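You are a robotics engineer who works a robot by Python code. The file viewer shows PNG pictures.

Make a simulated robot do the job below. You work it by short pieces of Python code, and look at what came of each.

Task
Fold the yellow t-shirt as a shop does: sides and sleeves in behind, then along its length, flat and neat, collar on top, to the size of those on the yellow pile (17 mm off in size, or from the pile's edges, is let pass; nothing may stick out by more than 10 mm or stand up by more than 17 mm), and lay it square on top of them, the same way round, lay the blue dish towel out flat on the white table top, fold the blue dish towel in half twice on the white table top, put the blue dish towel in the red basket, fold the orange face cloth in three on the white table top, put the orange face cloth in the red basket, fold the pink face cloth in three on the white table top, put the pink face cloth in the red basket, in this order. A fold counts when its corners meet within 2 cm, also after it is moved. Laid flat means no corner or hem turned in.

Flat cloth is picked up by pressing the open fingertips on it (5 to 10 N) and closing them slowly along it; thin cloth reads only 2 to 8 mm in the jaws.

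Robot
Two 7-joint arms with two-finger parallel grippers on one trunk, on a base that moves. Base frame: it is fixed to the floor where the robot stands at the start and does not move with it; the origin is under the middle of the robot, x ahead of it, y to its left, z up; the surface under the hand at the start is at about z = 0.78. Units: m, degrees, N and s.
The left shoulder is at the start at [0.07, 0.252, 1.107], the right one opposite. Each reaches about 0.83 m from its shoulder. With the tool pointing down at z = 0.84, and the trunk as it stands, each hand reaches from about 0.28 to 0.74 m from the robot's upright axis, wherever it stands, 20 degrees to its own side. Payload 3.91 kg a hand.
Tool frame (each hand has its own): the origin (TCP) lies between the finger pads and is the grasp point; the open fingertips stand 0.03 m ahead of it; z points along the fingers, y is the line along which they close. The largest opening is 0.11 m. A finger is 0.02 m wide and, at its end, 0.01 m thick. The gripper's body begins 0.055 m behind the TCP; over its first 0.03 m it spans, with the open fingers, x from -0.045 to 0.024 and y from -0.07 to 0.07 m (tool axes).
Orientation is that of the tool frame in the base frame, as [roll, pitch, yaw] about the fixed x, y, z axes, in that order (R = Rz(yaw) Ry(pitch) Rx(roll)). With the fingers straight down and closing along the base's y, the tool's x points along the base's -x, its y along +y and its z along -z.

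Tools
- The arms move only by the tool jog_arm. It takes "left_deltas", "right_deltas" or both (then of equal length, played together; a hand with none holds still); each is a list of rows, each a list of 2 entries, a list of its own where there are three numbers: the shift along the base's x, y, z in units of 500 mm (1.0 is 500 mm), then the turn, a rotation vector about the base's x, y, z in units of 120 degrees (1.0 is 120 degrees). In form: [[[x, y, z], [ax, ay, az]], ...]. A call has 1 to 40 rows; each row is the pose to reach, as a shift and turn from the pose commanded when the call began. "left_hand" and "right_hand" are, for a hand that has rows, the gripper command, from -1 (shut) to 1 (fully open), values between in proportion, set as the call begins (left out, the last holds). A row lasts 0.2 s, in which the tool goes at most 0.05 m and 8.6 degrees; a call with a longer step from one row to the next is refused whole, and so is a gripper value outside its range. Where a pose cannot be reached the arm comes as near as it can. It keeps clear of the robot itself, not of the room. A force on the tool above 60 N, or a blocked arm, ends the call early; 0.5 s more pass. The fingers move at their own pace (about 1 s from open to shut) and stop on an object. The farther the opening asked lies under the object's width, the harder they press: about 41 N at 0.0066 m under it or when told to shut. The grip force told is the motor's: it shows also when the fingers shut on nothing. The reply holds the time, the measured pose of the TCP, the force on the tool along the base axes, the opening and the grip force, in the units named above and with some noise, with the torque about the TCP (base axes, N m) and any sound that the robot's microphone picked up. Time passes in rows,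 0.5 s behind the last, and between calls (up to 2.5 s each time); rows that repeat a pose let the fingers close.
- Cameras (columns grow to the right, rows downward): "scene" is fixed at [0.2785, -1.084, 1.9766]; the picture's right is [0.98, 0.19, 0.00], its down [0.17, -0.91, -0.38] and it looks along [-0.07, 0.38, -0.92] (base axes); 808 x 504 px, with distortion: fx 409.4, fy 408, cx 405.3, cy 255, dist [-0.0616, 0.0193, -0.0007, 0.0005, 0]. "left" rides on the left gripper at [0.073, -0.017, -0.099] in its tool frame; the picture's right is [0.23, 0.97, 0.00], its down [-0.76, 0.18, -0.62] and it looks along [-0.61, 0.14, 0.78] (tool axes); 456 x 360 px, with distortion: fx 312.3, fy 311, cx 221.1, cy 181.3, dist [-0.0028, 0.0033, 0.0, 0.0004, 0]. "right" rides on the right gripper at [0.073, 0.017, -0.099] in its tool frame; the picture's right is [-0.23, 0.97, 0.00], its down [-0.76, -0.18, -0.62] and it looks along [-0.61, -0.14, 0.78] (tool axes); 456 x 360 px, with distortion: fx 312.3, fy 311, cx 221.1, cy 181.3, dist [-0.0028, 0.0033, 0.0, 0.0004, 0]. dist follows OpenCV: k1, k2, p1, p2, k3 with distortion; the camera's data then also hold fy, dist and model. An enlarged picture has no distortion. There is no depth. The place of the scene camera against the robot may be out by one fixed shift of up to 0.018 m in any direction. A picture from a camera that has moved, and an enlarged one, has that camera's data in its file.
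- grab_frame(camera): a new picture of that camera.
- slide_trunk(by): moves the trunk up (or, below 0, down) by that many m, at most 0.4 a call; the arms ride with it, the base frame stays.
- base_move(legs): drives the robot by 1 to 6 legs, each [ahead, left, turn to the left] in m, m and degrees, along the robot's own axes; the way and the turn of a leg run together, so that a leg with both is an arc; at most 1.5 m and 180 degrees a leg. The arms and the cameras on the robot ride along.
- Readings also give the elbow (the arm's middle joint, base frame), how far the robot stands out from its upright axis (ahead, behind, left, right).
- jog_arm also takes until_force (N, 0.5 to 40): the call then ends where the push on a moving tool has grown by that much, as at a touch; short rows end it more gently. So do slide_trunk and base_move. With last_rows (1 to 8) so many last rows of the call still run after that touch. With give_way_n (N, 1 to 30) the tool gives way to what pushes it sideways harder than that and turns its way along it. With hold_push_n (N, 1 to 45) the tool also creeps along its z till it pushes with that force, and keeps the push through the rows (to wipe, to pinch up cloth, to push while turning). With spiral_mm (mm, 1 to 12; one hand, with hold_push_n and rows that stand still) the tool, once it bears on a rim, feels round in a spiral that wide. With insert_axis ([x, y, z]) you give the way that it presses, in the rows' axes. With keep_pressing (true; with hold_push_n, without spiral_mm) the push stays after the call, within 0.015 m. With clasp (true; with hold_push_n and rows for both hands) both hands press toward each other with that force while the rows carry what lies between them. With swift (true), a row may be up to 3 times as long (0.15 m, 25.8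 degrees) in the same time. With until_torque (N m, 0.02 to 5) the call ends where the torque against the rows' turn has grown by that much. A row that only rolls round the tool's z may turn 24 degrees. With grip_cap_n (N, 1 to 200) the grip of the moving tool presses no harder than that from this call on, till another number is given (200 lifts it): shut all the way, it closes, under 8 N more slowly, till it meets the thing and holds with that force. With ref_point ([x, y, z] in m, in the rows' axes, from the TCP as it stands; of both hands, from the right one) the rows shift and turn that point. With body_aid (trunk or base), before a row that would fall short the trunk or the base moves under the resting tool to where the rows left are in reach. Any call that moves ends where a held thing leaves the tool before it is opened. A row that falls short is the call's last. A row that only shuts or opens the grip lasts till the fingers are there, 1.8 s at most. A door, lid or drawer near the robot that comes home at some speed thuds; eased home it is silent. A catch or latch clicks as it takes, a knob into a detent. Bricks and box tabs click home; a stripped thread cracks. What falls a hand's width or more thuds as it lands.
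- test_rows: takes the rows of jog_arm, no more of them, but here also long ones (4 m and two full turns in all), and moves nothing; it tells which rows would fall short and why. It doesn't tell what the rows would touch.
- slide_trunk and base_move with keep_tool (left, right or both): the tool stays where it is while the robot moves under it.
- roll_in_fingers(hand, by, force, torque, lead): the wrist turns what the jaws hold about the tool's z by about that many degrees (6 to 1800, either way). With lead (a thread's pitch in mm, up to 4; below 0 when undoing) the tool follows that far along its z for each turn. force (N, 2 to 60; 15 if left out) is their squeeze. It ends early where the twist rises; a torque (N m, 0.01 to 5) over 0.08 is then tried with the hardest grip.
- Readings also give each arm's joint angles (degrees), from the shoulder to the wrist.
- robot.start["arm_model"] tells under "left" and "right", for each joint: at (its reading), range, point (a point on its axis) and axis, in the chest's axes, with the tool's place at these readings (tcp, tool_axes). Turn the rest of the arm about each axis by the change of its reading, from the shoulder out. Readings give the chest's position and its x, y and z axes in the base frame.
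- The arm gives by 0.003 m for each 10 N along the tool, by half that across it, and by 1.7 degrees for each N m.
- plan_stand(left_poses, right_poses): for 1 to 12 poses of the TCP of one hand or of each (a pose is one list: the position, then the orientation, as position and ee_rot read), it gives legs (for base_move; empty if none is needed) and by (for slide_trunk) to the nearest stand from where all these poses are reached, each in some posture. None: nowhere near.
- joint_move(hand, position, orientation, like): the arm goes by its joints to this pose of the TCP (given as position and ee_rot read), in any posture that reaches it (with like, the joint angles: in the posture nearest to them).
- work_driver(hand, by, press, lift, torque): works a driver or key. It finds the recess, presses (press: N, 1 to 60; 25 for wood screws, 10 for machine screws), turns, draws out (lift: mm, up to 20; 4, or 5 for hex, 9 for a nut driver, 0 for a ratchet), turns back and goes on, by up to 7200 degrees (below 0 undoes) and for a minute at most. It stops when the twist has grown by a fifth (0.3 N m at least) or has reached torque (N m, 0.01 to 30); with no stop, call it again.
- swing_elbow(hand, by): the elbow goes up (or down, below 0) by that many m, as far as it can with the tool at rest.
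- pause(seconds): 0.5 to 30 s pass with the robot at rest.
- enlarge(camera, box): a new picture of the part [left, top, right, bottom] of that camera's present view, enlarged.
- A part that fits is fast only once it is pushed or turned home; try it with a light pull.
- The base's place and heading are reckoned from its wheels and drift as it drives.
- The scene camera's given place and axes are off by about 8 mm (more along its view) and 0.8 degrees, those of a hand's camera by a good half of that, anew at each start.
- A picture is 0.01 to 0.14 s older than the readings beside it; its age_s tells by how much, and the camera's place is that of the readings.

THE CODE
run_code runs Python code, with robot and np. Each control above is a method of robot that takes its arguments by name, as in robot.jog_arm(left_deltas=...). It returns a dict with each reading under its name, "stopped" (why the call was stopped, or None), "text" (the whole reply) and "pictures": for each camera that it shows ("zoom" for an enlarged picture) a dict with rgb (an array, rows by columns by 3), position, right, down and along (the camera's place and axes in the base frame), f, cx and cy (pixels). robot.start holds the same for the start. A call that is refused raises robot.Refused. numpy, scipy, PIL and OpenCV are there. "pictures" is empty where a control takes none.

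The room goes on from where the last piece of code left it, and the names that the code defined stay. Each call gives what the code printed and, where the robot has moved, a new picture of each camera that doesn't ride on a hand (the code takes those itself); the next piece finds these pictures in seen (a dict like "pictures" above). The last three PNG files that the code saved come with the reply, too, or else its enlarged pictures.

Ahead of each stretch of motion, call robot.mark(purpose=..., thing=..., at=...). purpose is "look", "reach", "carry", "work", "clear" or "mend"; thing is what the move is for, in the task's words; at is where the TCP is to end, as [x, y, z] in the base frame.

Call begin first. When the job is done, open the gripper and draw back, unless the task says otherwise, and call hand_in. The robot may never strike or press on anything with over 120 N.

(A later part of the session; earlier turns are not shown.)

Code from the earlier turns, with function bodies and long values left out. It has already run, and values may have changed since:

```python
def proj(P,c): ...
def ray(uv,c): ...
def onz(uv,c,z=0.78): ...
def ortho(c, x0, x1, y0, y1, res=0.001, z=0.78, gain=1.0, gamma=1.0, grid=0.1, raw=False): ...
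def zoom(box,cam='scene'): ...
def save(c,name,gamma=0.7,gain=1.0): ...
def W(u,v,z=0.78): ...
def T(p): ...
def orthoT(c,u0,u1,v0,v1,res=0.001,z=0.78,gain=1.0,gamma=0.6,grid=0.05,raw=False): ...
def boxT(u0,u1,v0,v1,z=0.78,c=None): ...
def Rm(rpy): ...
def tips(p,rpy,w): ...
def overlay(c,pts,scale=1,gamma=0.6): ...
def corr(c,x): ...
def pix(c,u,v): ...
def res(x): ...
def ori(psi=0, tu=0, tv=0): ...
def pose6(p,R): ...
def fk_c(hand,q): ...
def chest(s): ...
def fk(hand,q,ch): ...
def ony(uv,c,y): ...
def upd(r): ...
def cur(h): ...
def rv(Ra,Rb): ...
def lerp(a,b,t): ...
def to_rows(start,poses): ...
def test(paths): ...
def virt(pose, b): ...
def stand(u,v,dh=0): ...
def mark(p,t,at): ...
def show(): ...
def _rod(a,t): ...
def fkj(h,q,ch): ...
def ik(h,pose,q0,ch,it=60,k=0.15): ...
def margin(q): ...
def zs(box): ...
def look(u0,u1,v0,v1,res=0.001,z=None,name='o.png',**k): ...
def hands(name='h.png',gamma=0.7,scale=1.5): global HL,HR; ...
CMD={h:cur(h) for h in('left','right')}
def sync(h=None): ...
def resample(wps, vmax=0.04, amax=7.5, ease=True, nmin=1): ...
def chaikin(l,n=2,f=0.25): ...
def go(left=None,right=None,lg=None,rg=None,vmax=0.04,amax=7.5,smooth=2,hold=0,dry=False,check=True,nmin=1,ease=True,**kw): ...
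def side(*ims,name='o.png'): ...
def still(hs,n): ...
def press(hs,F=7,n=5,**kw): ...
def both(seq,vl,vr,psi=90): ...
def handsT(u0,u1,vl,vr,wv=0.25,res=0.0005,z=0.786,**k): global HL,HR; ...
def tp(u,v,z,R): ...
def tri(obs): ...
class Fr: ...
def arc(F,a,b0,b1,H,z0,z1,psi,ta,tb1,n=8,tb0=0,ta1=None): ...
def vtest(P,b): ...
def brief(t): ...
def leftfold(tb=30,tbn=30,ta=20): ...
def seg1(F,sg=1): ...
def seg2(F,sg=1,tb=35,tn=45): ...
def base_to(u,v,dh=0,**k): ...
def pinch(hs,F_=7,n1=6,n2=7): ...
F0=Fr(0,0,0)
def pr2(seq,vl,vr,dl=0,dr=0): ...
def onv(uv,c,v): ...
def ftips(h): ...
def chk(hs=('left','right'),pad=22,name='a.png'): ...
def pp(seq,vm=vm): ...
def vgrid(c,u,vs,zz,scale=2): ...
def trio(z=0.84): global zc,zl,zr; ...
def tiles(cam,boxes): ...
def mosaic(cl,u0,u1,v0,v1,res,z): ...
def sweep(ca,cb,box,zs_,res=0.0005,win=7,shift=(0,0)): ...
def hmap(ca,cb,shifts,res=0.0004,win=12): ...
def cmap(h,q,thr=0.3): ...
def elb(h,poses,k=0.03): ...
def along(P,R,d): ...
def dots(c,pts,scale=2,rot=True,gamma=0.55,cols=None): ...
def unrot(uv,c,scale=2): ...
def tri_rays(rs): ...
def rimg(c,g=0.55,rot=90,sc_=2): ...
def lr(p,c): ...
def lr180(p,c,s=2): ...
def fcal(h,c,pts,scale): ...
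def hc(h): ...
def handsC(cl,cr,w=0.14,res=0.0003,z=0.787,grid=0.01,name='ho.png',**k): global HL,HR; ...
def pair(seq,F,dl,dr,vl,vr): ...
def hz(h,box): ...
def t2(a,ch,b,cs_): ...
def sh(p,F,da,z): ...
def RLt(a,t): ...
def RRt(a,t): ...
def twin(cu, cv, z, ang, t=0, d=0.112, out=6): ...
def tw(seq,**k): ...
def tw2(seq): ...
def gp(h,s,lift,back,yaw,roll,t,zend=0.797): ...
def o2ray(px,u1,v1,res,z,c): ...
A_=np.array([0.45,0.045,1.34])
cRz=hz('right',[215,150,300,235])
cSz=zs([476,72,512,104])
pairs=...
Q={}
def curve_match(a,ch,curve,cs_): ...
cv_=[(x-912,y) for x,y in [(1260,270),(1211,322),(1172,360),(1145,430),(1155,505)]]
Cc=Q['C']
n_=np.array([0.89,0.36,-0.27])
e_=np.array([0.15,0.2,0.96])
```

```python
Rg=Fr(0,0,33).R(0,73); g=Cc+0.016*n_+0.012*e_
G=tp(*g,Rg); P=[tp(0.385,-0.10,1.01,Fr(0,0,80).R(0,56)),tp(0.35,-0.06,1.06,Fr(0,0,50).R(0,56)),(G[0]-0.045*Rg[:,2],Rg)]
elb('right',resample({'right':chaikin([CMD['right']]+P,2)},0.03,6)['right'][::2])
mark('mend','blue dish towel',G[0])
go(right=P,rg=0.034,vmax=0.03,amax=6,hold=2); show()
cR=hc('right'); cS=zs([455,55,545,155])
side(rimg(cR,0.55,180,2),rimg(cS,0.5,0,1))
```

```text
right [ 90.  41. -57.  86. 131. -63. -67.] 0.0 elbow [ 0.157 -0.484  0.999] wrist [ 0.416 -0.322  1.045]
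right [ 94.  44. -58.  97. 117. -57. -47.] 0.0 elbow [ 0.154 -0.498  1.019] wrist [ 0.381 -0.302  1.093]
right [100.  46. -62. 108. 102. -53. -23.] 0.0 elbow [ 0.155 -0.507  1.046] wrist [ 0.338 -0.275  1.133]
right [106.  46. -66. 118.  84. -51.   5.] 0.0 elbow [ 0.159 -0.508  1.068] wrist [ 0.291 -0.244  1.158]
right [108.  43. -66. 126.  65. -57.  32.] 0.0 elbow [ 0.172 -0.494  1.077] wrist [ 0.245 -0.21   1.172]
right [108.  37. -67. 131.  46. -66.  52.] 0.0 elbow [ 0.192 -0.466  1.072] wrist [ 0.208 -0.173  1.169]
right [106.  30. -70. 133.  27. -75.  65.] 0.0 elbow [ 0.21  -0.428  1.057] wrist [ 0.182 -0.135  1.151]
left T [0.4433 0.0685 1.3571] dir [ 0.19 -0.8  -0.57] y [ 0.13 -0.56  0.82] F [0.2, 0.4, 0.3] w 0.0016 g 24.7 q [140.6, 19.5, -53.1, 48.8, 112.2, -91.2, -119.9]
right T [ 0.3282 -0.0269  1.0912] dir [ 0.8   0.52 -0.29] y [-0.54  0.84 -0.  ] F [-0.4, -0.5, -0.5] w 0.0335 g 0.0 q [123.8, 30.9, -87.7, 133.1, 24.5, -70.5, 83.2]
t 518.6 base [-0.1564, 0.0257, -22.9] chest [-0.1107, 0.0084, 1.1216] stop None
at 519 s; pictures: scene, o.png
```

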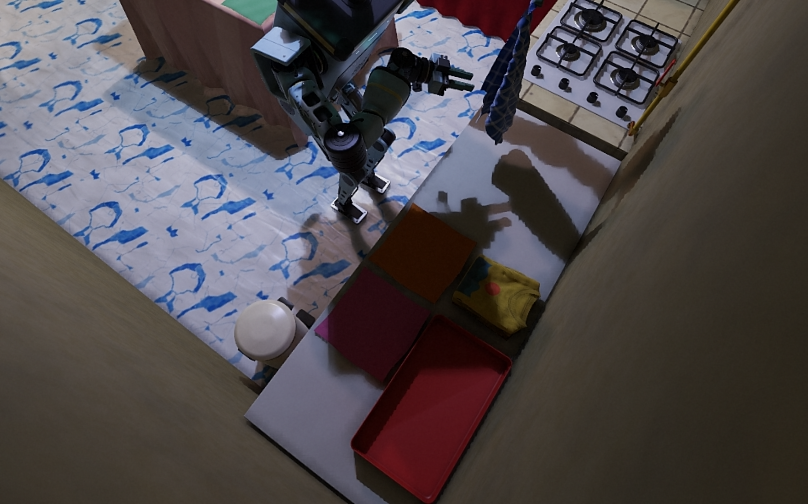

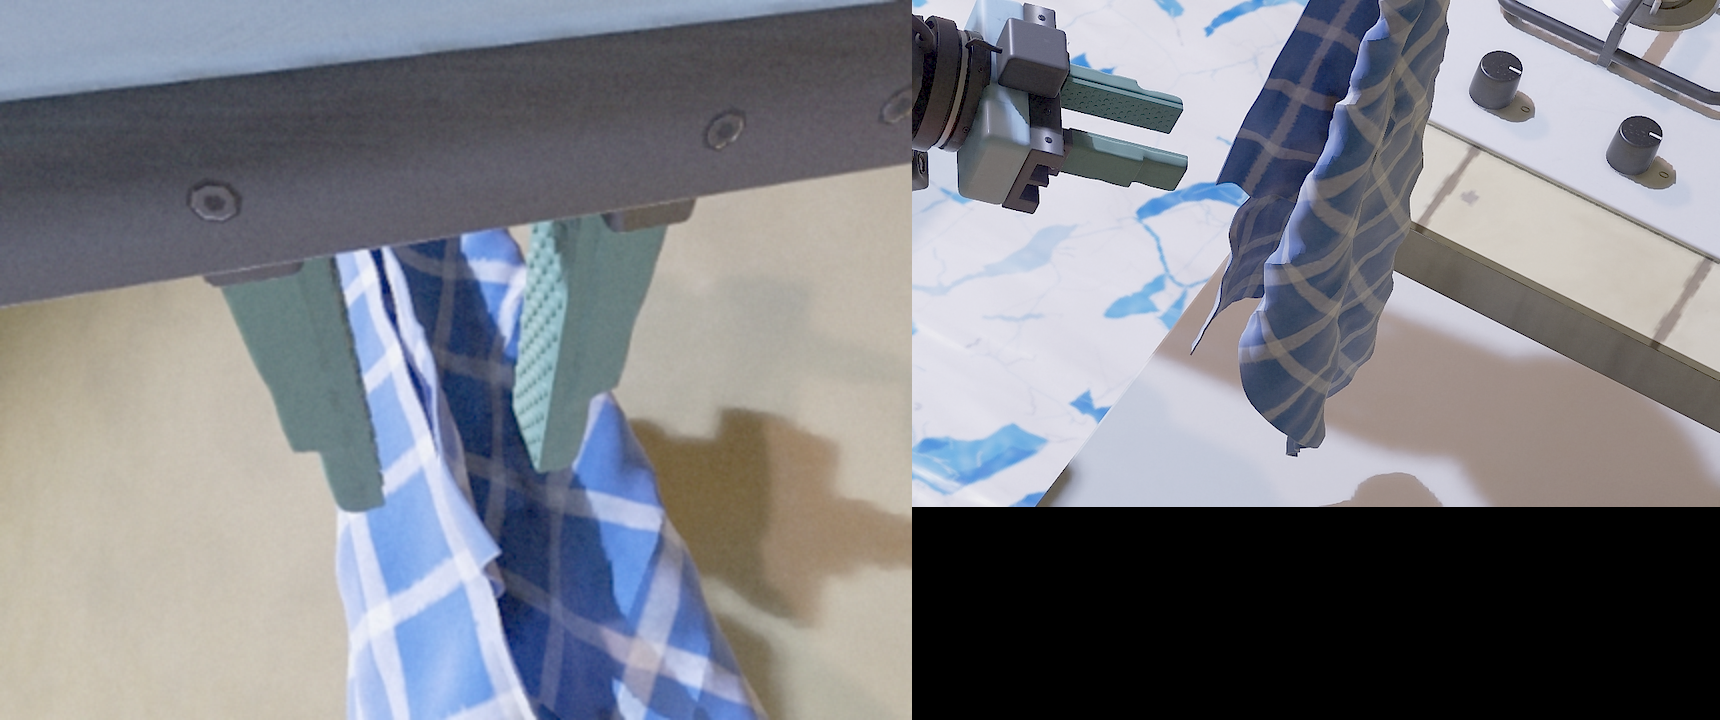

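```python
Cc,e=t2((500,552),cR,(305,184),cS); print(Cc,e)
tipnow=T(cur('right')[0]+0.03*cur('right')[1][:,2]); Rt=np.array([T(Rg[:,i]) for i in range(3)]).T
print('C in tool',Rt.T@(Cc-tipnow))
g=Cc+0.0165*Rt[:,2]-0.012*Rt[:,0]+0.001*Rt[:,1]; print(g)
go(right=[tp(*g,Rg)],vmax=0.015,hold=1)
cR=hc('right'); cS=zs([470,65,515,110])
side(rimg(cR,0.55,180,2),rimg(cS,0.5,0,1))
```

```text
[ 0.3768 -0.0032  1.062 ] [0.0032, 0.0032]
C in tool [ 0.012328   -0.00652719  0.02989255]
[0.39243121 0.00814339 1.06865152]
at 520 s; pictures: scene, o.png
```

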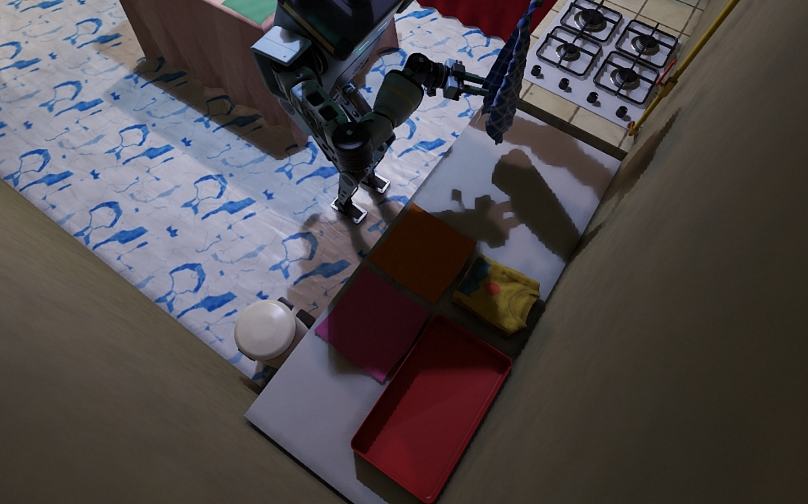

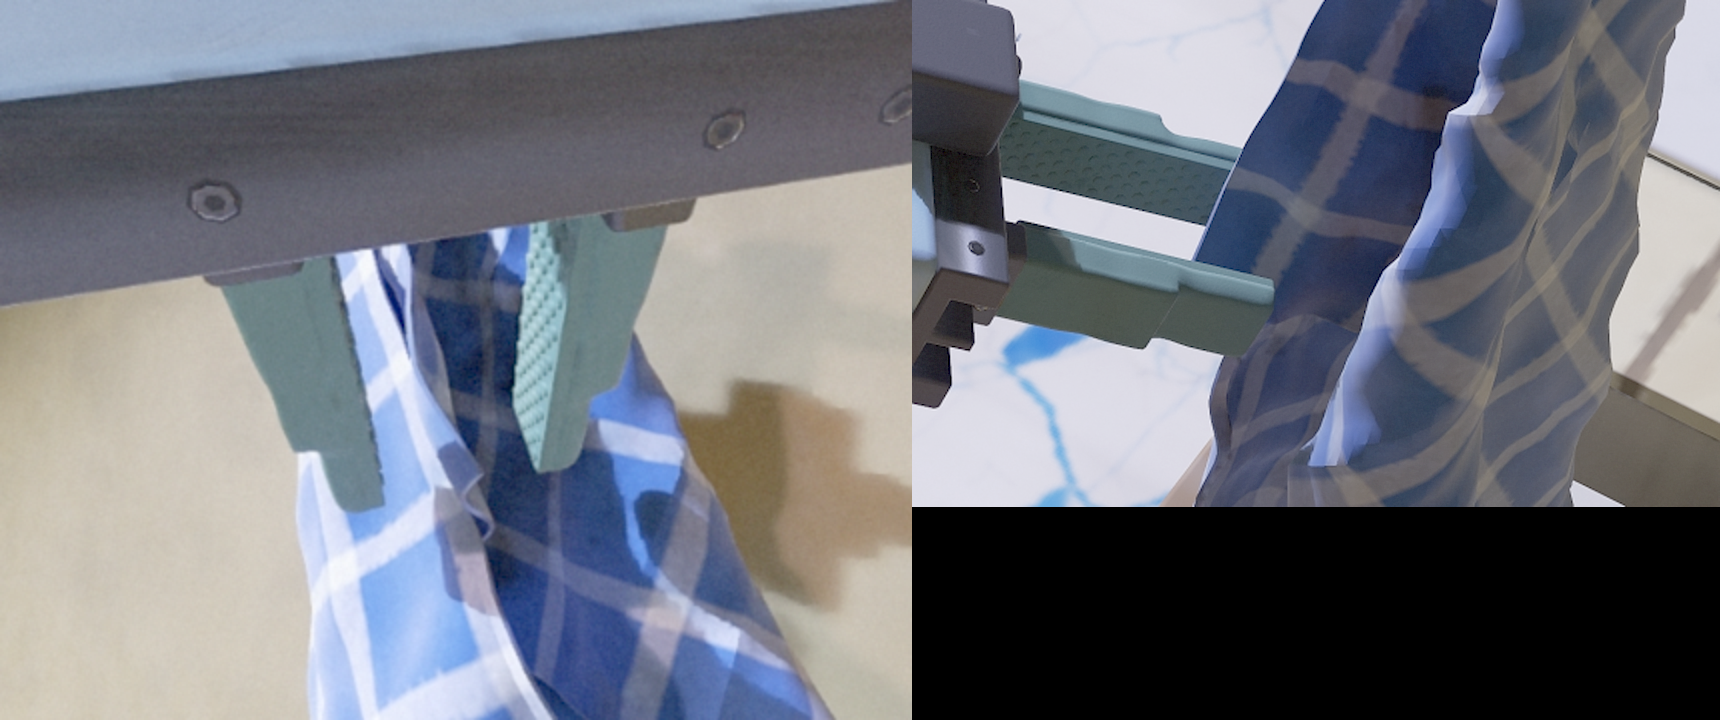

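```python
upd(robot.jog_arm(**still(['right'],3),right_hand=-1,grip_cap_n=25)); show()
cR=hc('right'); cS=zs([470,65,515,110])
side(rimg(cR,0.55,180,2),rimg(cS,0.5,0,1))
```

```text
left T [0.4436 0.0689 1.3567] dir [ 0.19 -0.8  -0.57] y [ 0.13 -0.56  0.82] F [0.0, 0.3, 0.1] w 0.0016 g 24.8 q [140.3, 19.6, -53.2, 49.1, 112.2, -91.1, -119.9]
right T [ 0.3679 -0.0072  1.0777] dir [ 0.8   0.52 -0.29] y [-0.54  0.84 -0.  ] F [-0.7, -0.4, -0.6] w 0.002 g 25.2 q [122.1, 27.6, -89.6, 124.1, 22.1, -64.7, 81.8]
t 522.0 base [-0.1564, 0.0257, -22.9] chest [-0.1108, 0.0086, 1.1226] stop None
at 522 s; pictures: scene, o.png
```

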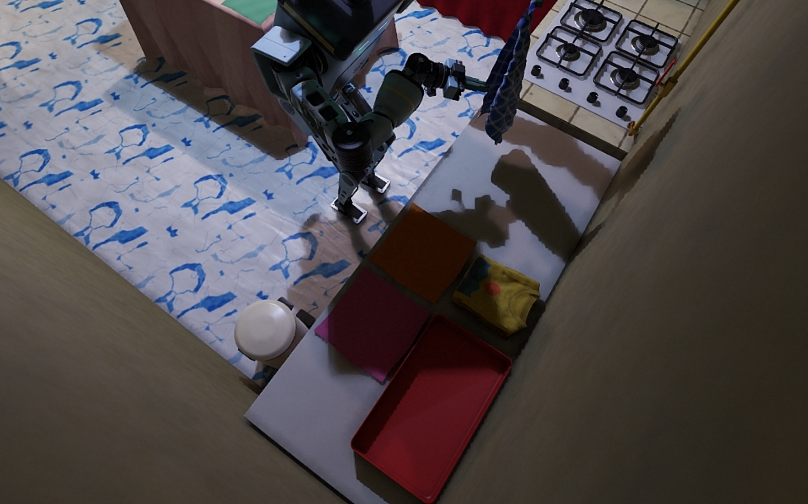

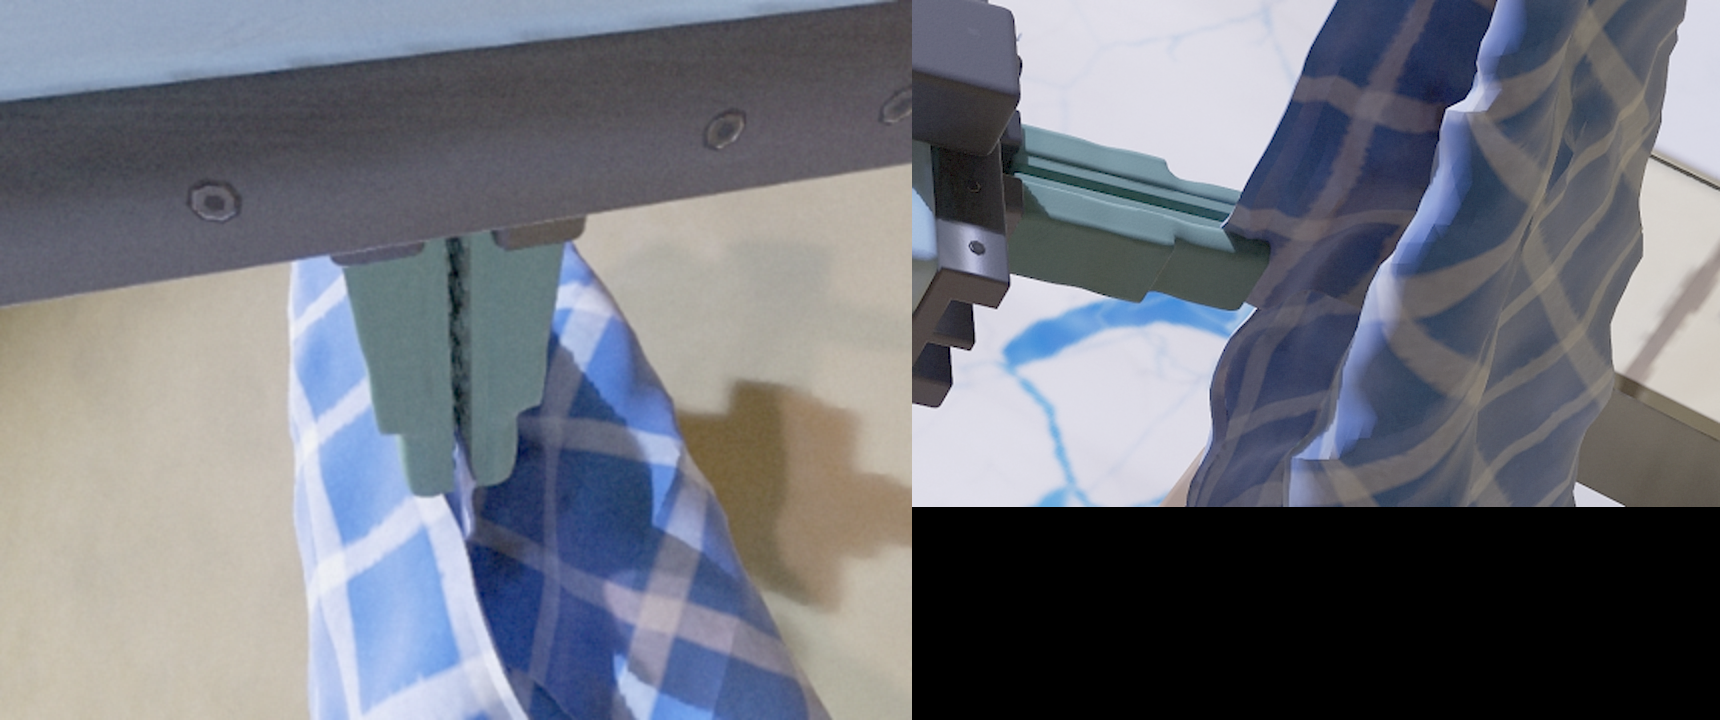

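```python
RL_=lambda t,yaw=-85: Fr(0,0,yaw).R(-90,t)
l0=np.array([0.45,0.045,1.34]); r0=np.array(g)
L=[];R_=[]
for s,tl,yl,Rr in[(0.33,53,-76,Fr(0,0,35).R(15,62)),(0.66,50,-76,Fr(0,0,22).R(48,45)),(1,48,-76,F0.R(90,30))]:
    l=l0+(np.array([0.43,0.075,1.275])-l0)*s
    d0=(r0-l0)/np.linalg.norm(r0-l0); d1=np.array([0,-1,-0.03]); om=np.arccos(d0@d1/np.linalg.norm(d1))
    d=(np.sin((1-s)*om)*d0+np.sin(s*om)*d1)/np.sin(om); d/=np.linalg.norm(d)
    r=l+d*0.279; print(l.round(3),r.round(3))
    L.append(tp(*l,RL_(tl,yl))); R_.append(tp(*r,Rr))
go(left=L,right=R_,dry=True); elb('left',L); elb('right',R_)
seq=[(0.65,1.23,25),(0.62,1.19,22),(0.52,1.09,10),(0.41,0.99,0),(0.50,0.97,-10),(0.59,0.88,-22),(0.614,0.80,-28)]
for b in [(0.06,-0.07),(0.09,-0.07)]:
    print(b,vtest(dict(left=[tp(u,0.075,z,RL_(45,-82)) for u,z,t in seq],right=[F0.tip(u,-0.208,z,90,t) for u,z,t in seq]),stand(*b)))
```

```text
[0.443 0.055 1.319] [ 0.396 -0.102  1.093]
[0.437 0.065 1.297] [ 0.41  -0.179  1.164]
[0.43  0.075 1.275] [ 0.43  -0.204  1.267]
13 rows: every row is in reach
left [ 137.   22.  -51.   56.  109.  -92. -117.] 0.0 elbow [0.208 0.32  1.23 ] wrist [0.401 0.225 1.451]
left [ 135.   24.  -50.   60.  108.  -94. -116.] 0.0 elbow [0.208 0.333 1.217] wrist [0.396 0.228 1.438]
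left [ 132.   27.  -51.   66.  108.  -94. -114.] 0.0 elbow [0.206 0.349 1.203] wrist [0.391 0.234 1.422]
right [130.  47. -87. 126.  53. -54.  45.] 0.0 elbow [ 0.156 -0.51   1.165] wrist [ 0.237 -0.213  1.196]
right [141.  45. -80. 111.  82. -77.  -0.] 0.0 elbow [ 0.146 -0.502  1.216] wrist [ 0.266 -0.237  1.32 ]
right [ 153.   27.  -80.   76.   91. -102.  -40.] 0.0 elbow [ 0.164 -0.413  1.292] wrist [ 0.32  -0.204  1.457]
(0.06, -0.07) every row is in reach
(0.09, -0.07) left hand would fall short: row 4 (row 4: joint 4 at its end (1 is at the shoulder); short by 0.021 m and 0.0 degrees; another posture of the arm reaches the last pose; with body_aid the robot looks for a place from which the rows are in reach)
at 522 s; pictures: scene
```

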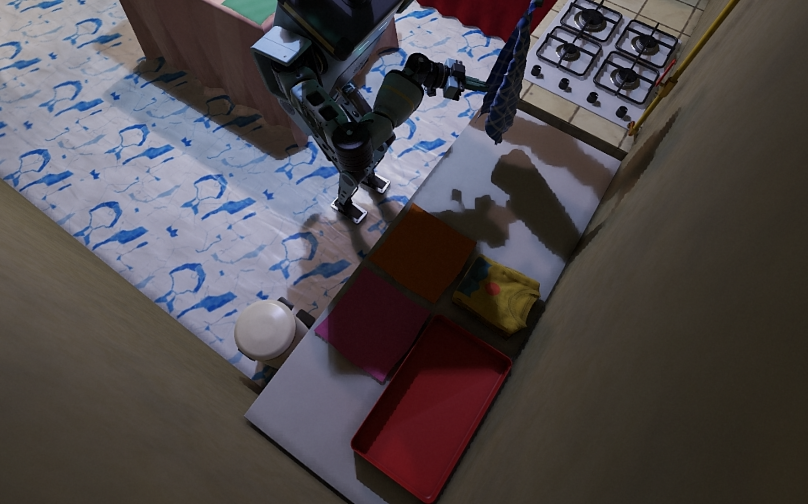

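```python
mark('mend','blue dish towel',R_[-1][0])
go(left=L,right=R_,vmax=0.03,amax=6,hold=3); show(); hands()
cS=zs([400,0,560,170]); rimg(cS,0.5,0,1).save('o.png')
```

```text
left T [0.4241 0.0968 1.2942] dir [ 0.18 -0.72 -0.67] y [ 0.16 -0.65  0.74] F [0.4, 0.3, 0.5] w 0.0016 g 24.3 q [134.5, 28.7, -55.6, 66.0, 112.2, -91.6, -115.4]
right T [ 0.4137 -0.204   1.2935] dir [ 0.5  -0.   -0.87] y [-0.87 -0.   -0.5 ] F [-0.5, -0.6, -0.1] w 0.002 g 25.0 q [156.8, 27.6, -85.9, 76.4, 95.2, -99.3, -40.7]
t 526.0 base [-0.1564, 0.0257, -22.9] chest [-0.1106, 0.0085, 1.1216] stop None
at 527 s; pictures: scene, h.png, o.png
```

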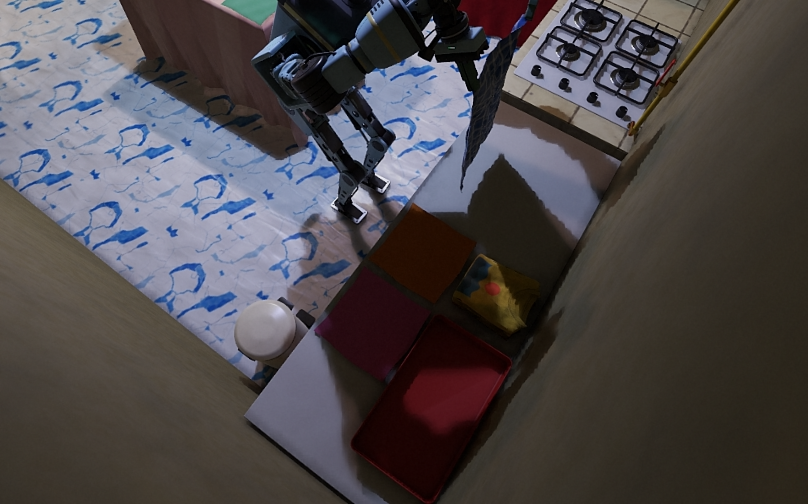

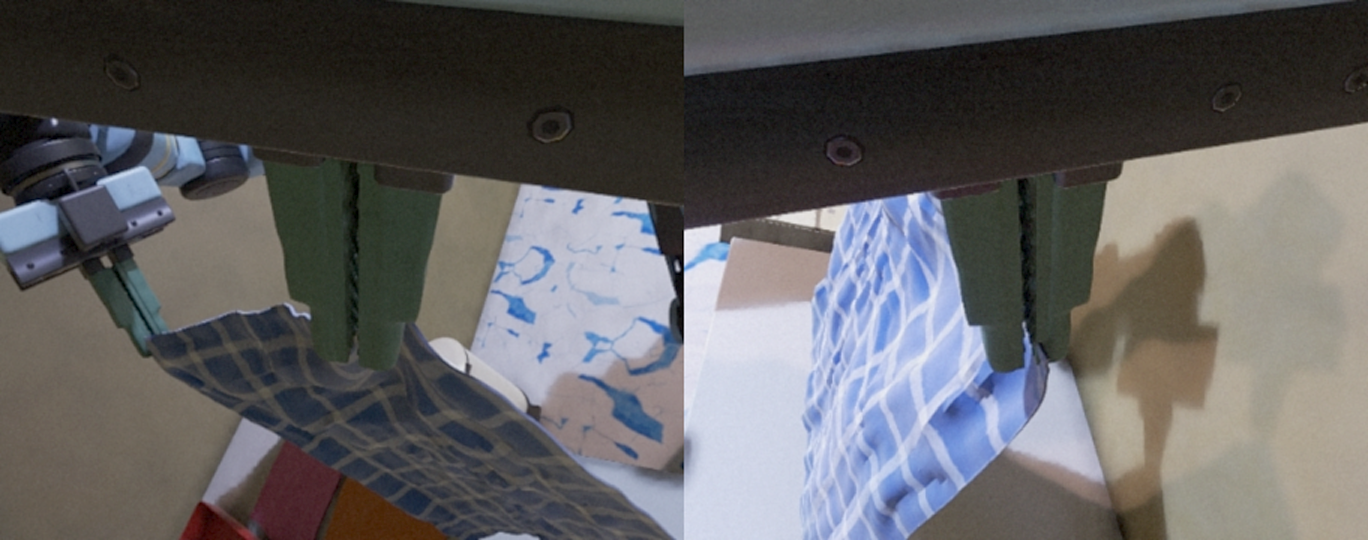

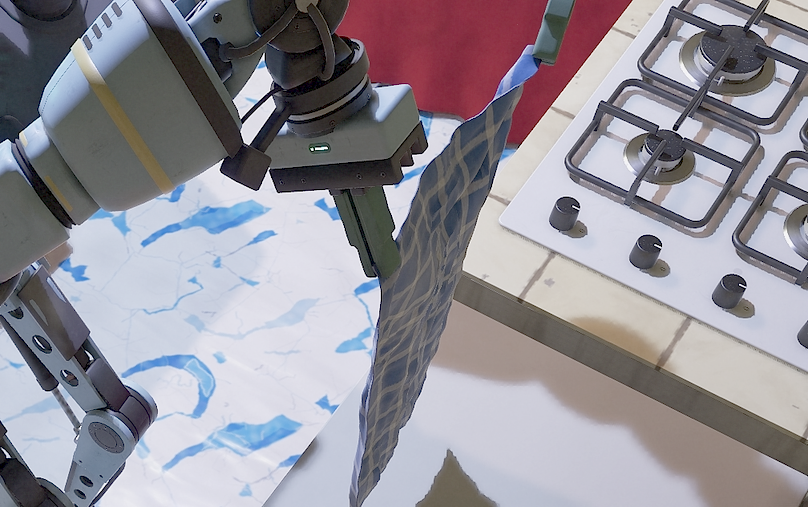

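```python
print(vtest(dict(left=[tp(u,0.075,z,RL_(45,-82)) for u,z,t in seq],right=[F0.tip(u,-0.208,z,90,t) for u,z,t in seq]),stand(0.055,-0.04)))
mark('work','blue dish towel',W(0.63,-0.207,1.29))
base_to(0.055,-0.04); show()
hands()
cS=zs([440,20,620,200]); rimg(cS,0.5,0,1).save('o.png')
```

```text
every row is in reach
base at [ 0.056 -0.036  0.   ] -22.4
left T [0.6349 0.0935 1.2948] dir [ 0.18 -0.72 -0.67] y [ 0.15 -0.65  0.74] F [0.1, 0.3, 0.4] w 0.0016 g 25.1 q [134.6, 28.7, -55.6, 66.0, 112.2, -91.6, -115.4]
right T [ 0.6246 -0.207   1.2931] dir [ 0.5   0.   -0.87] y [-0.87 -0.   -0.5 ] F [-0.4, -0.3, -0.7] w 0.002 g 24.8 q [156.7, 27.5, -85.9, 76.3, 95.2, -99.2, -40.6]
t 530.7 base [0.0378, -0.0549, -22.4] chest [0.0827, -0.0761, 1.122] stop None
at 532 s; pictures: scene, h.png, o.png
```

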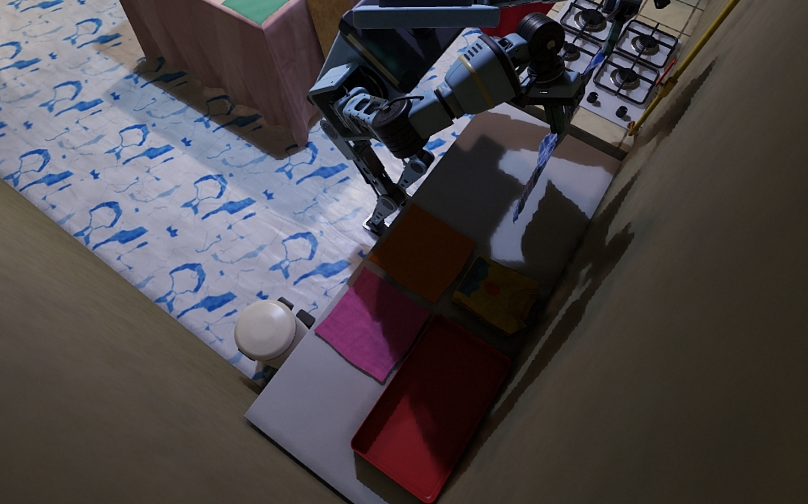

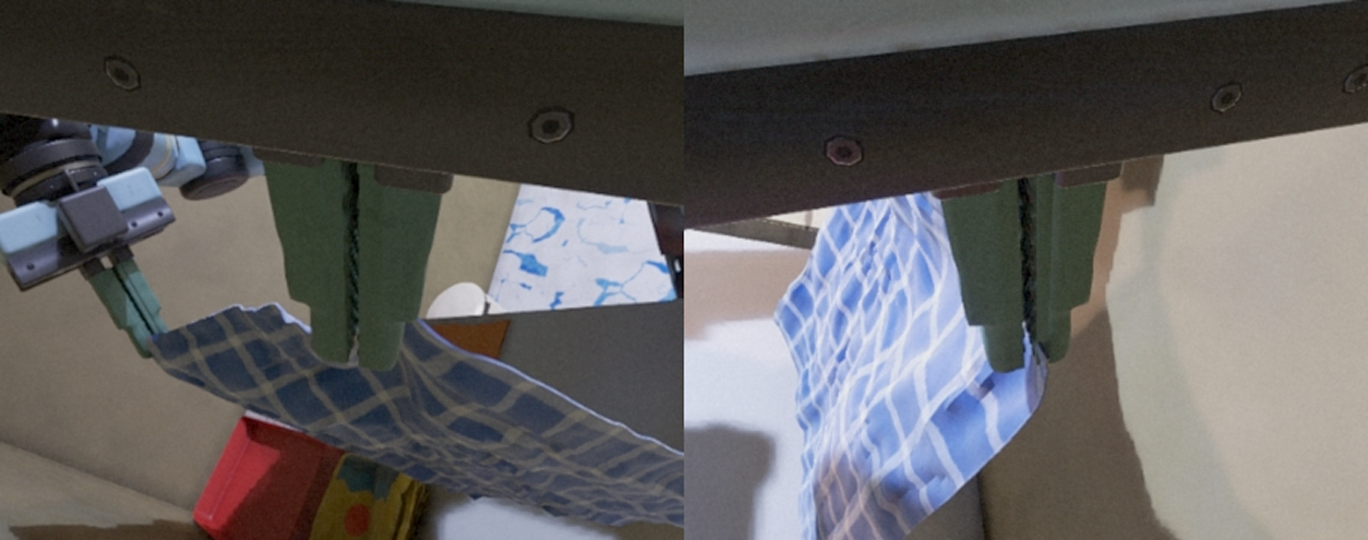

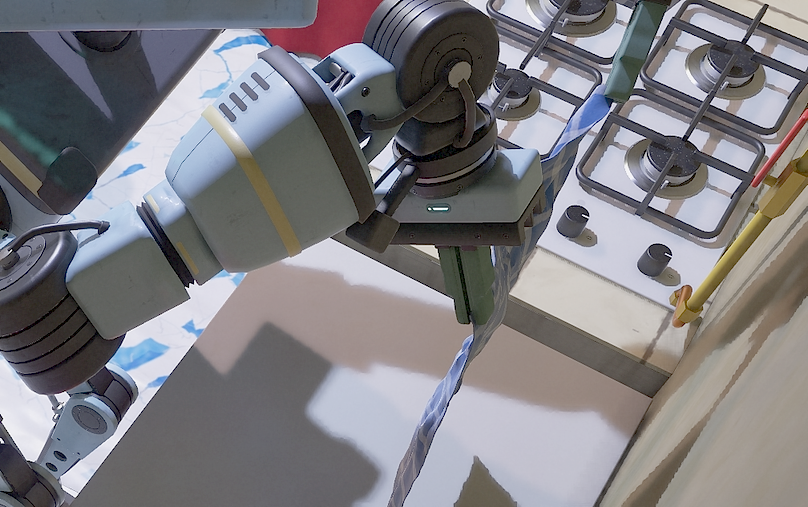

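```python
upd(robot.pause(seconds=2))
cR=hc('right'); cL=hc('left'); cS=zs([480,120,600,240])
side(rimg(cR,0.55,180,2),rimg(cS,0.5,0,1))
print(cur('left')[0]+0.03*cur('left')[1][:,2], [T(cur(h)[0]+0.03*cur(h)[1][:,2]).round(4) for h in('left','right')])
```

```text
[ 0.61857014 -0.18221316  1.27432611] [array([0.6408, 0.0717, 1.2743]), array([ 0.6403, -0.2069,  1.2669])]
at 537 s; pictures: scene, o.png
```

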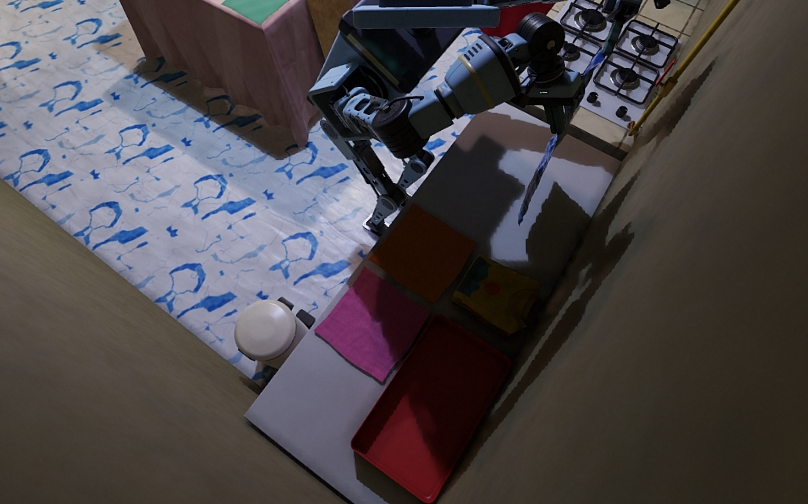

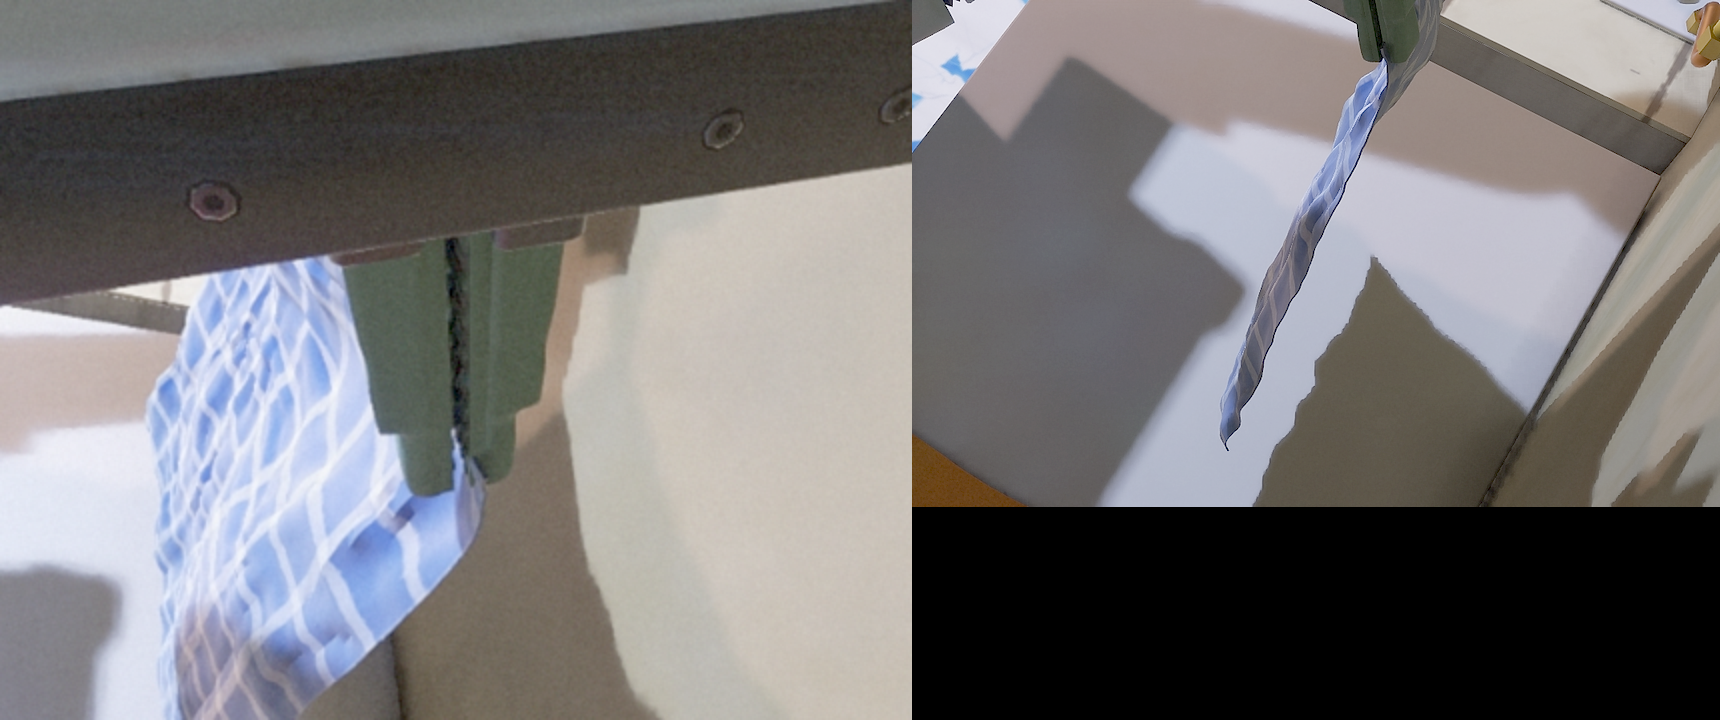

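```python
for z in(0.84,0.855,0.87):
    print(z,'B',T(onz((316,450),cS,z)).round(3),'D',T(onz(unrot((147,402),cR,2),cR,z)).round(3))
save(cL['rgb'][::-1,::-1],'h.png',0.5)
```

```text
0.84 B [ 0.679 -0.197  0.84 ] D [0.618 0.115 0.84 ]
0.855 B [ 0.679 -0.206  0.855] D [0.616 0.104 0.855]
0.87 B [ 0.679 -0.215  0.87 ] D [0.615 0.093 0.87 ]
at 537 s; pictures: h.png
```

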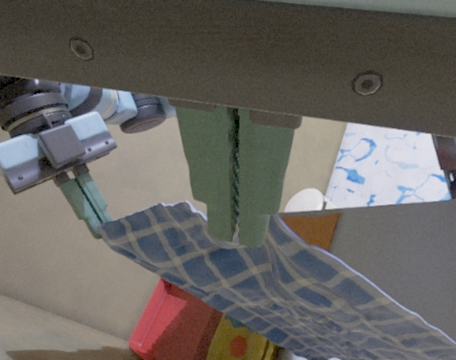

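```python
def pl(seq,vl=0.076,vr=-0.206,du=0.02,dz=0.008,tl=46,yl=-82):
    return dict(left=[tp(u+du,vl,z+dz,RL_(tl,yl)) for u,z,t in seq],right=[F0.tip(u,vr,z,90,t) for u,z,t in seq])
P=pl([(0.65,1.235,24),(0.62,1.195,20),(0.55,1.135,12),(0.41,1.0,0)])
mark('work','blue dish towel',P['right'][-1][0])
go(**P,vmax=0.022,amax=5); show(); hands()
c=look(0.35,0.75,-0.3,0.2,0.0006)
```

```text
left T [0.427  0.0975 1.0278] dir [ 0.1  -0.71 -0.7 ] y [ 0.1  -0.69  0.72] F [0.4, 0.4, 0.5] w 0.0016 g 24.9 q [98.4, 63.9, -56.3, 137.4, 103.9, -61.7, -101.2]
right T [ 0.4108 -0.2059  1.0302] dir [-0. -0. -1.] y [-1.  0.  0.] F [-0.5, -0.6, -0.2] w 0.002 g 24.9 q [139.5, 46.1, -90.1, 131.6, 110.5, -91.7, -4.3]
t 540.8 base [0.038, -0.055, -22.4] chest [0.0832, -0.0761, 1.1221] stop None
at 542 s; pictures: scene, h.png, o.png
```

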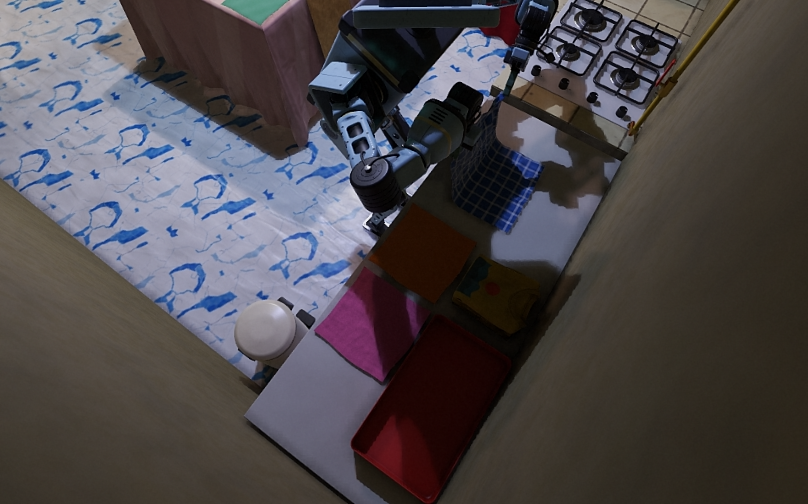

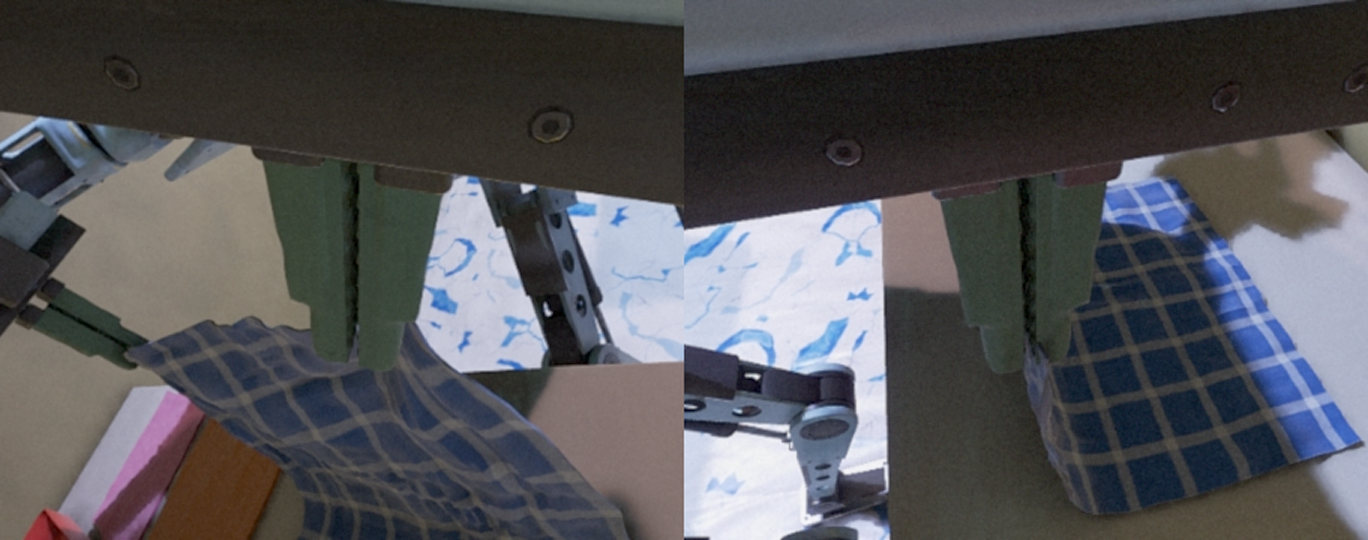

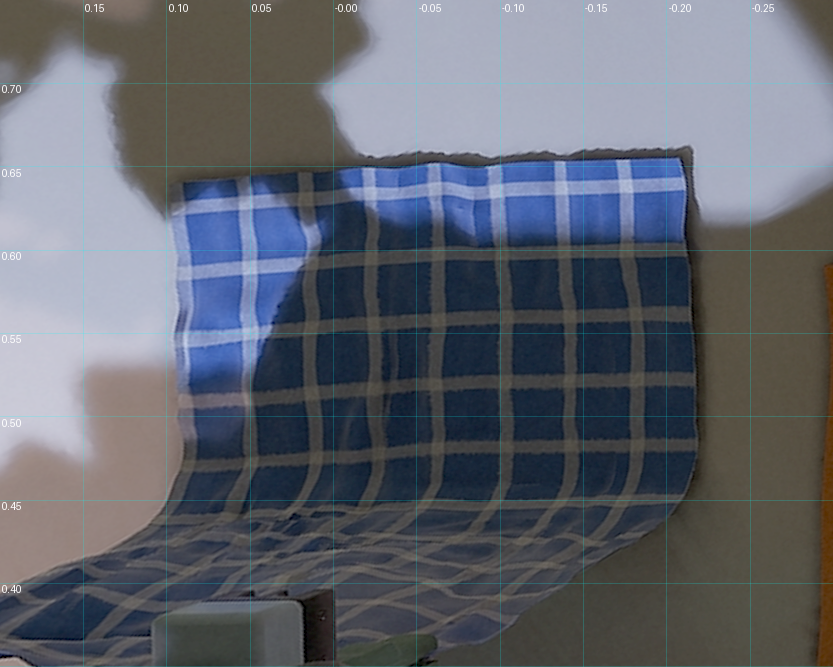

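```python
P=pl([(0.455,0.988,-4),(0.54,0.955,-13),(0.603,0.897,-21),(0.623,0.83,-26)],vl=0.082,vr=-0.205,du=0.010,dz=0.004,tl=45,yl=-85)
mark('work','blue dish towel',P['right'][-1][0])
go(**P,vmax=0.025,amax=5); show(); hands()
c=look(0.35,0.75,-0.3,0.2,0.0006)
```

```text
left T [0.6314 0.1026 0.8552] dir [ 0.06 -0.7  -0.71] y [ 0.06 -0.7   0.71] F [0.2, 0.4, 0.7] w 0.0016 g 24.5 q [88.7, 40.6, -64.8, 85.4, 102.2, -62.4, -143.8]
right T [ 0.6365 -0.205   0.8563] dir [-0.44 -0.   -0.9 ] y [-0.9  -0.    0.44] F [-0.4, -0.1, 0.1] w 0.002 g 24.8 q [114.5, 14.6, -99.9, 48.2, 108.5, -101.0, -56.7]
t 544.9 base [0.038, -0.055, -22.4] chest [0.083, -0.0763, 1.1224] stop None
at 545 s; pictures: scene, h.png, o.png
```

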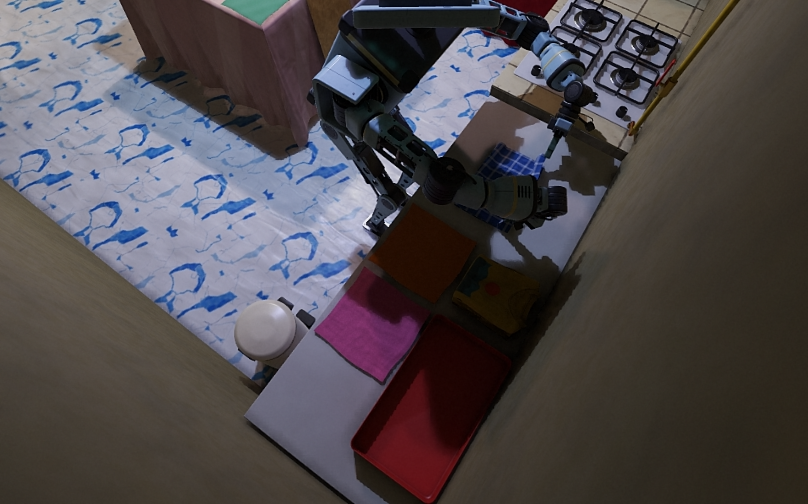

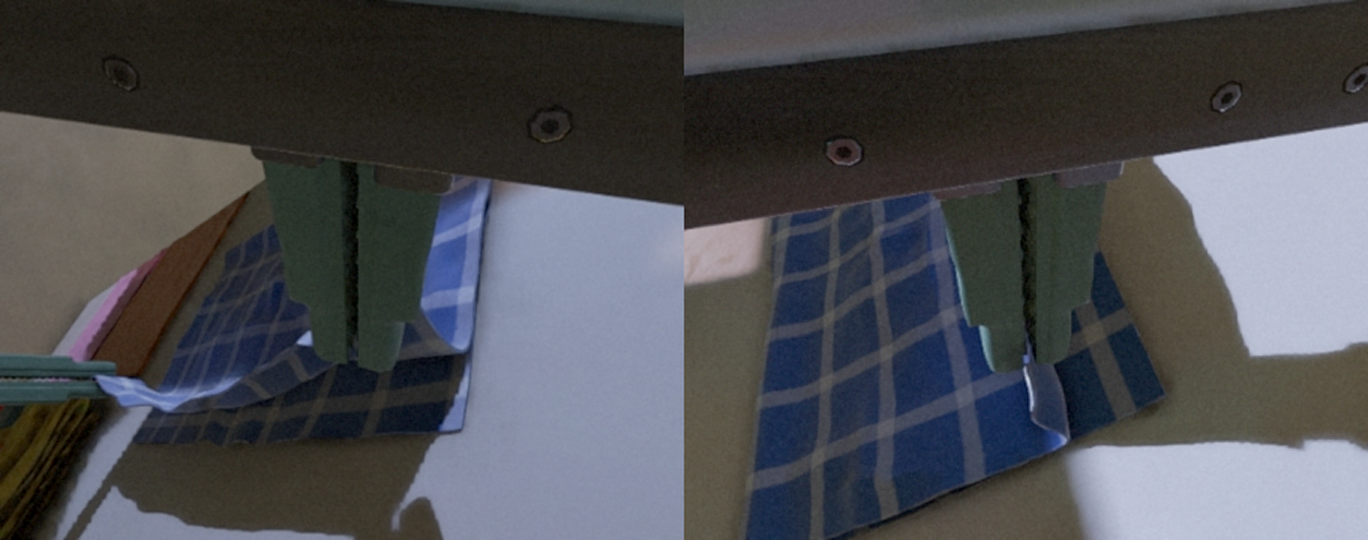

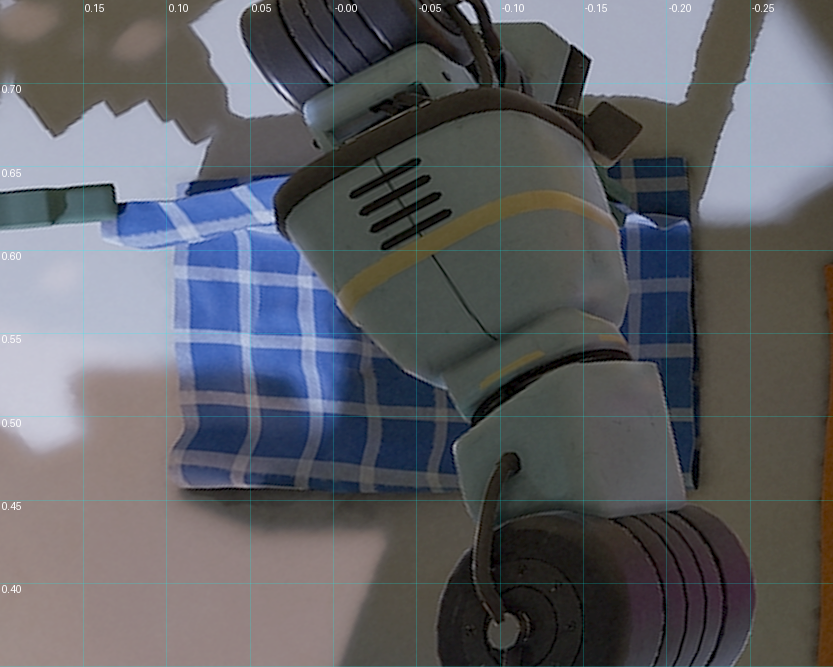

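```python
P=pl([(0.56,0.905,-16),(0.47,0.975,-5),(0.412,0.972,0)],vl=0.078,vr=-0.207,du=0.0,dz=0.0,tl=45,yl=-83)
go(**P,dry=True)
mark('mend','blue dish towel',P['right'][-1][0])
go(**P,vmax=0.028,amax=5); show()
c=look(0.35,0.75,-0.3,0.2,0.0006); hands()
```

```text
8 rows: every row is in reach
left T [0.4097 0.0987 0.9927] dir [ 0.08 -0.7  -0.71] y [ 0.09 -0.7   0.7 ] F [0.3, 0.5, 0.5] w 0.0016 g 25.1 q [94.9, 66.4, -59.6, 141.2, 99.3, -58.4, -102.2]
right T [ 0.4122 -0.2072  1.0015] dir [-0.  0. -1.] y [-1. -0.  0.] F [-0.2, -0.5, -0.2] w 0.002 g 24.3 q [137.2, 46.7, -93.0, 133.0, 106.4, -89.0, -4.1]
t 547.8 base [0.038, -0.055, -22.4] chest [0.0834, -0.0764, 1.1208] stop None
at 549 s; pictures: scene, o.png, h.png
```

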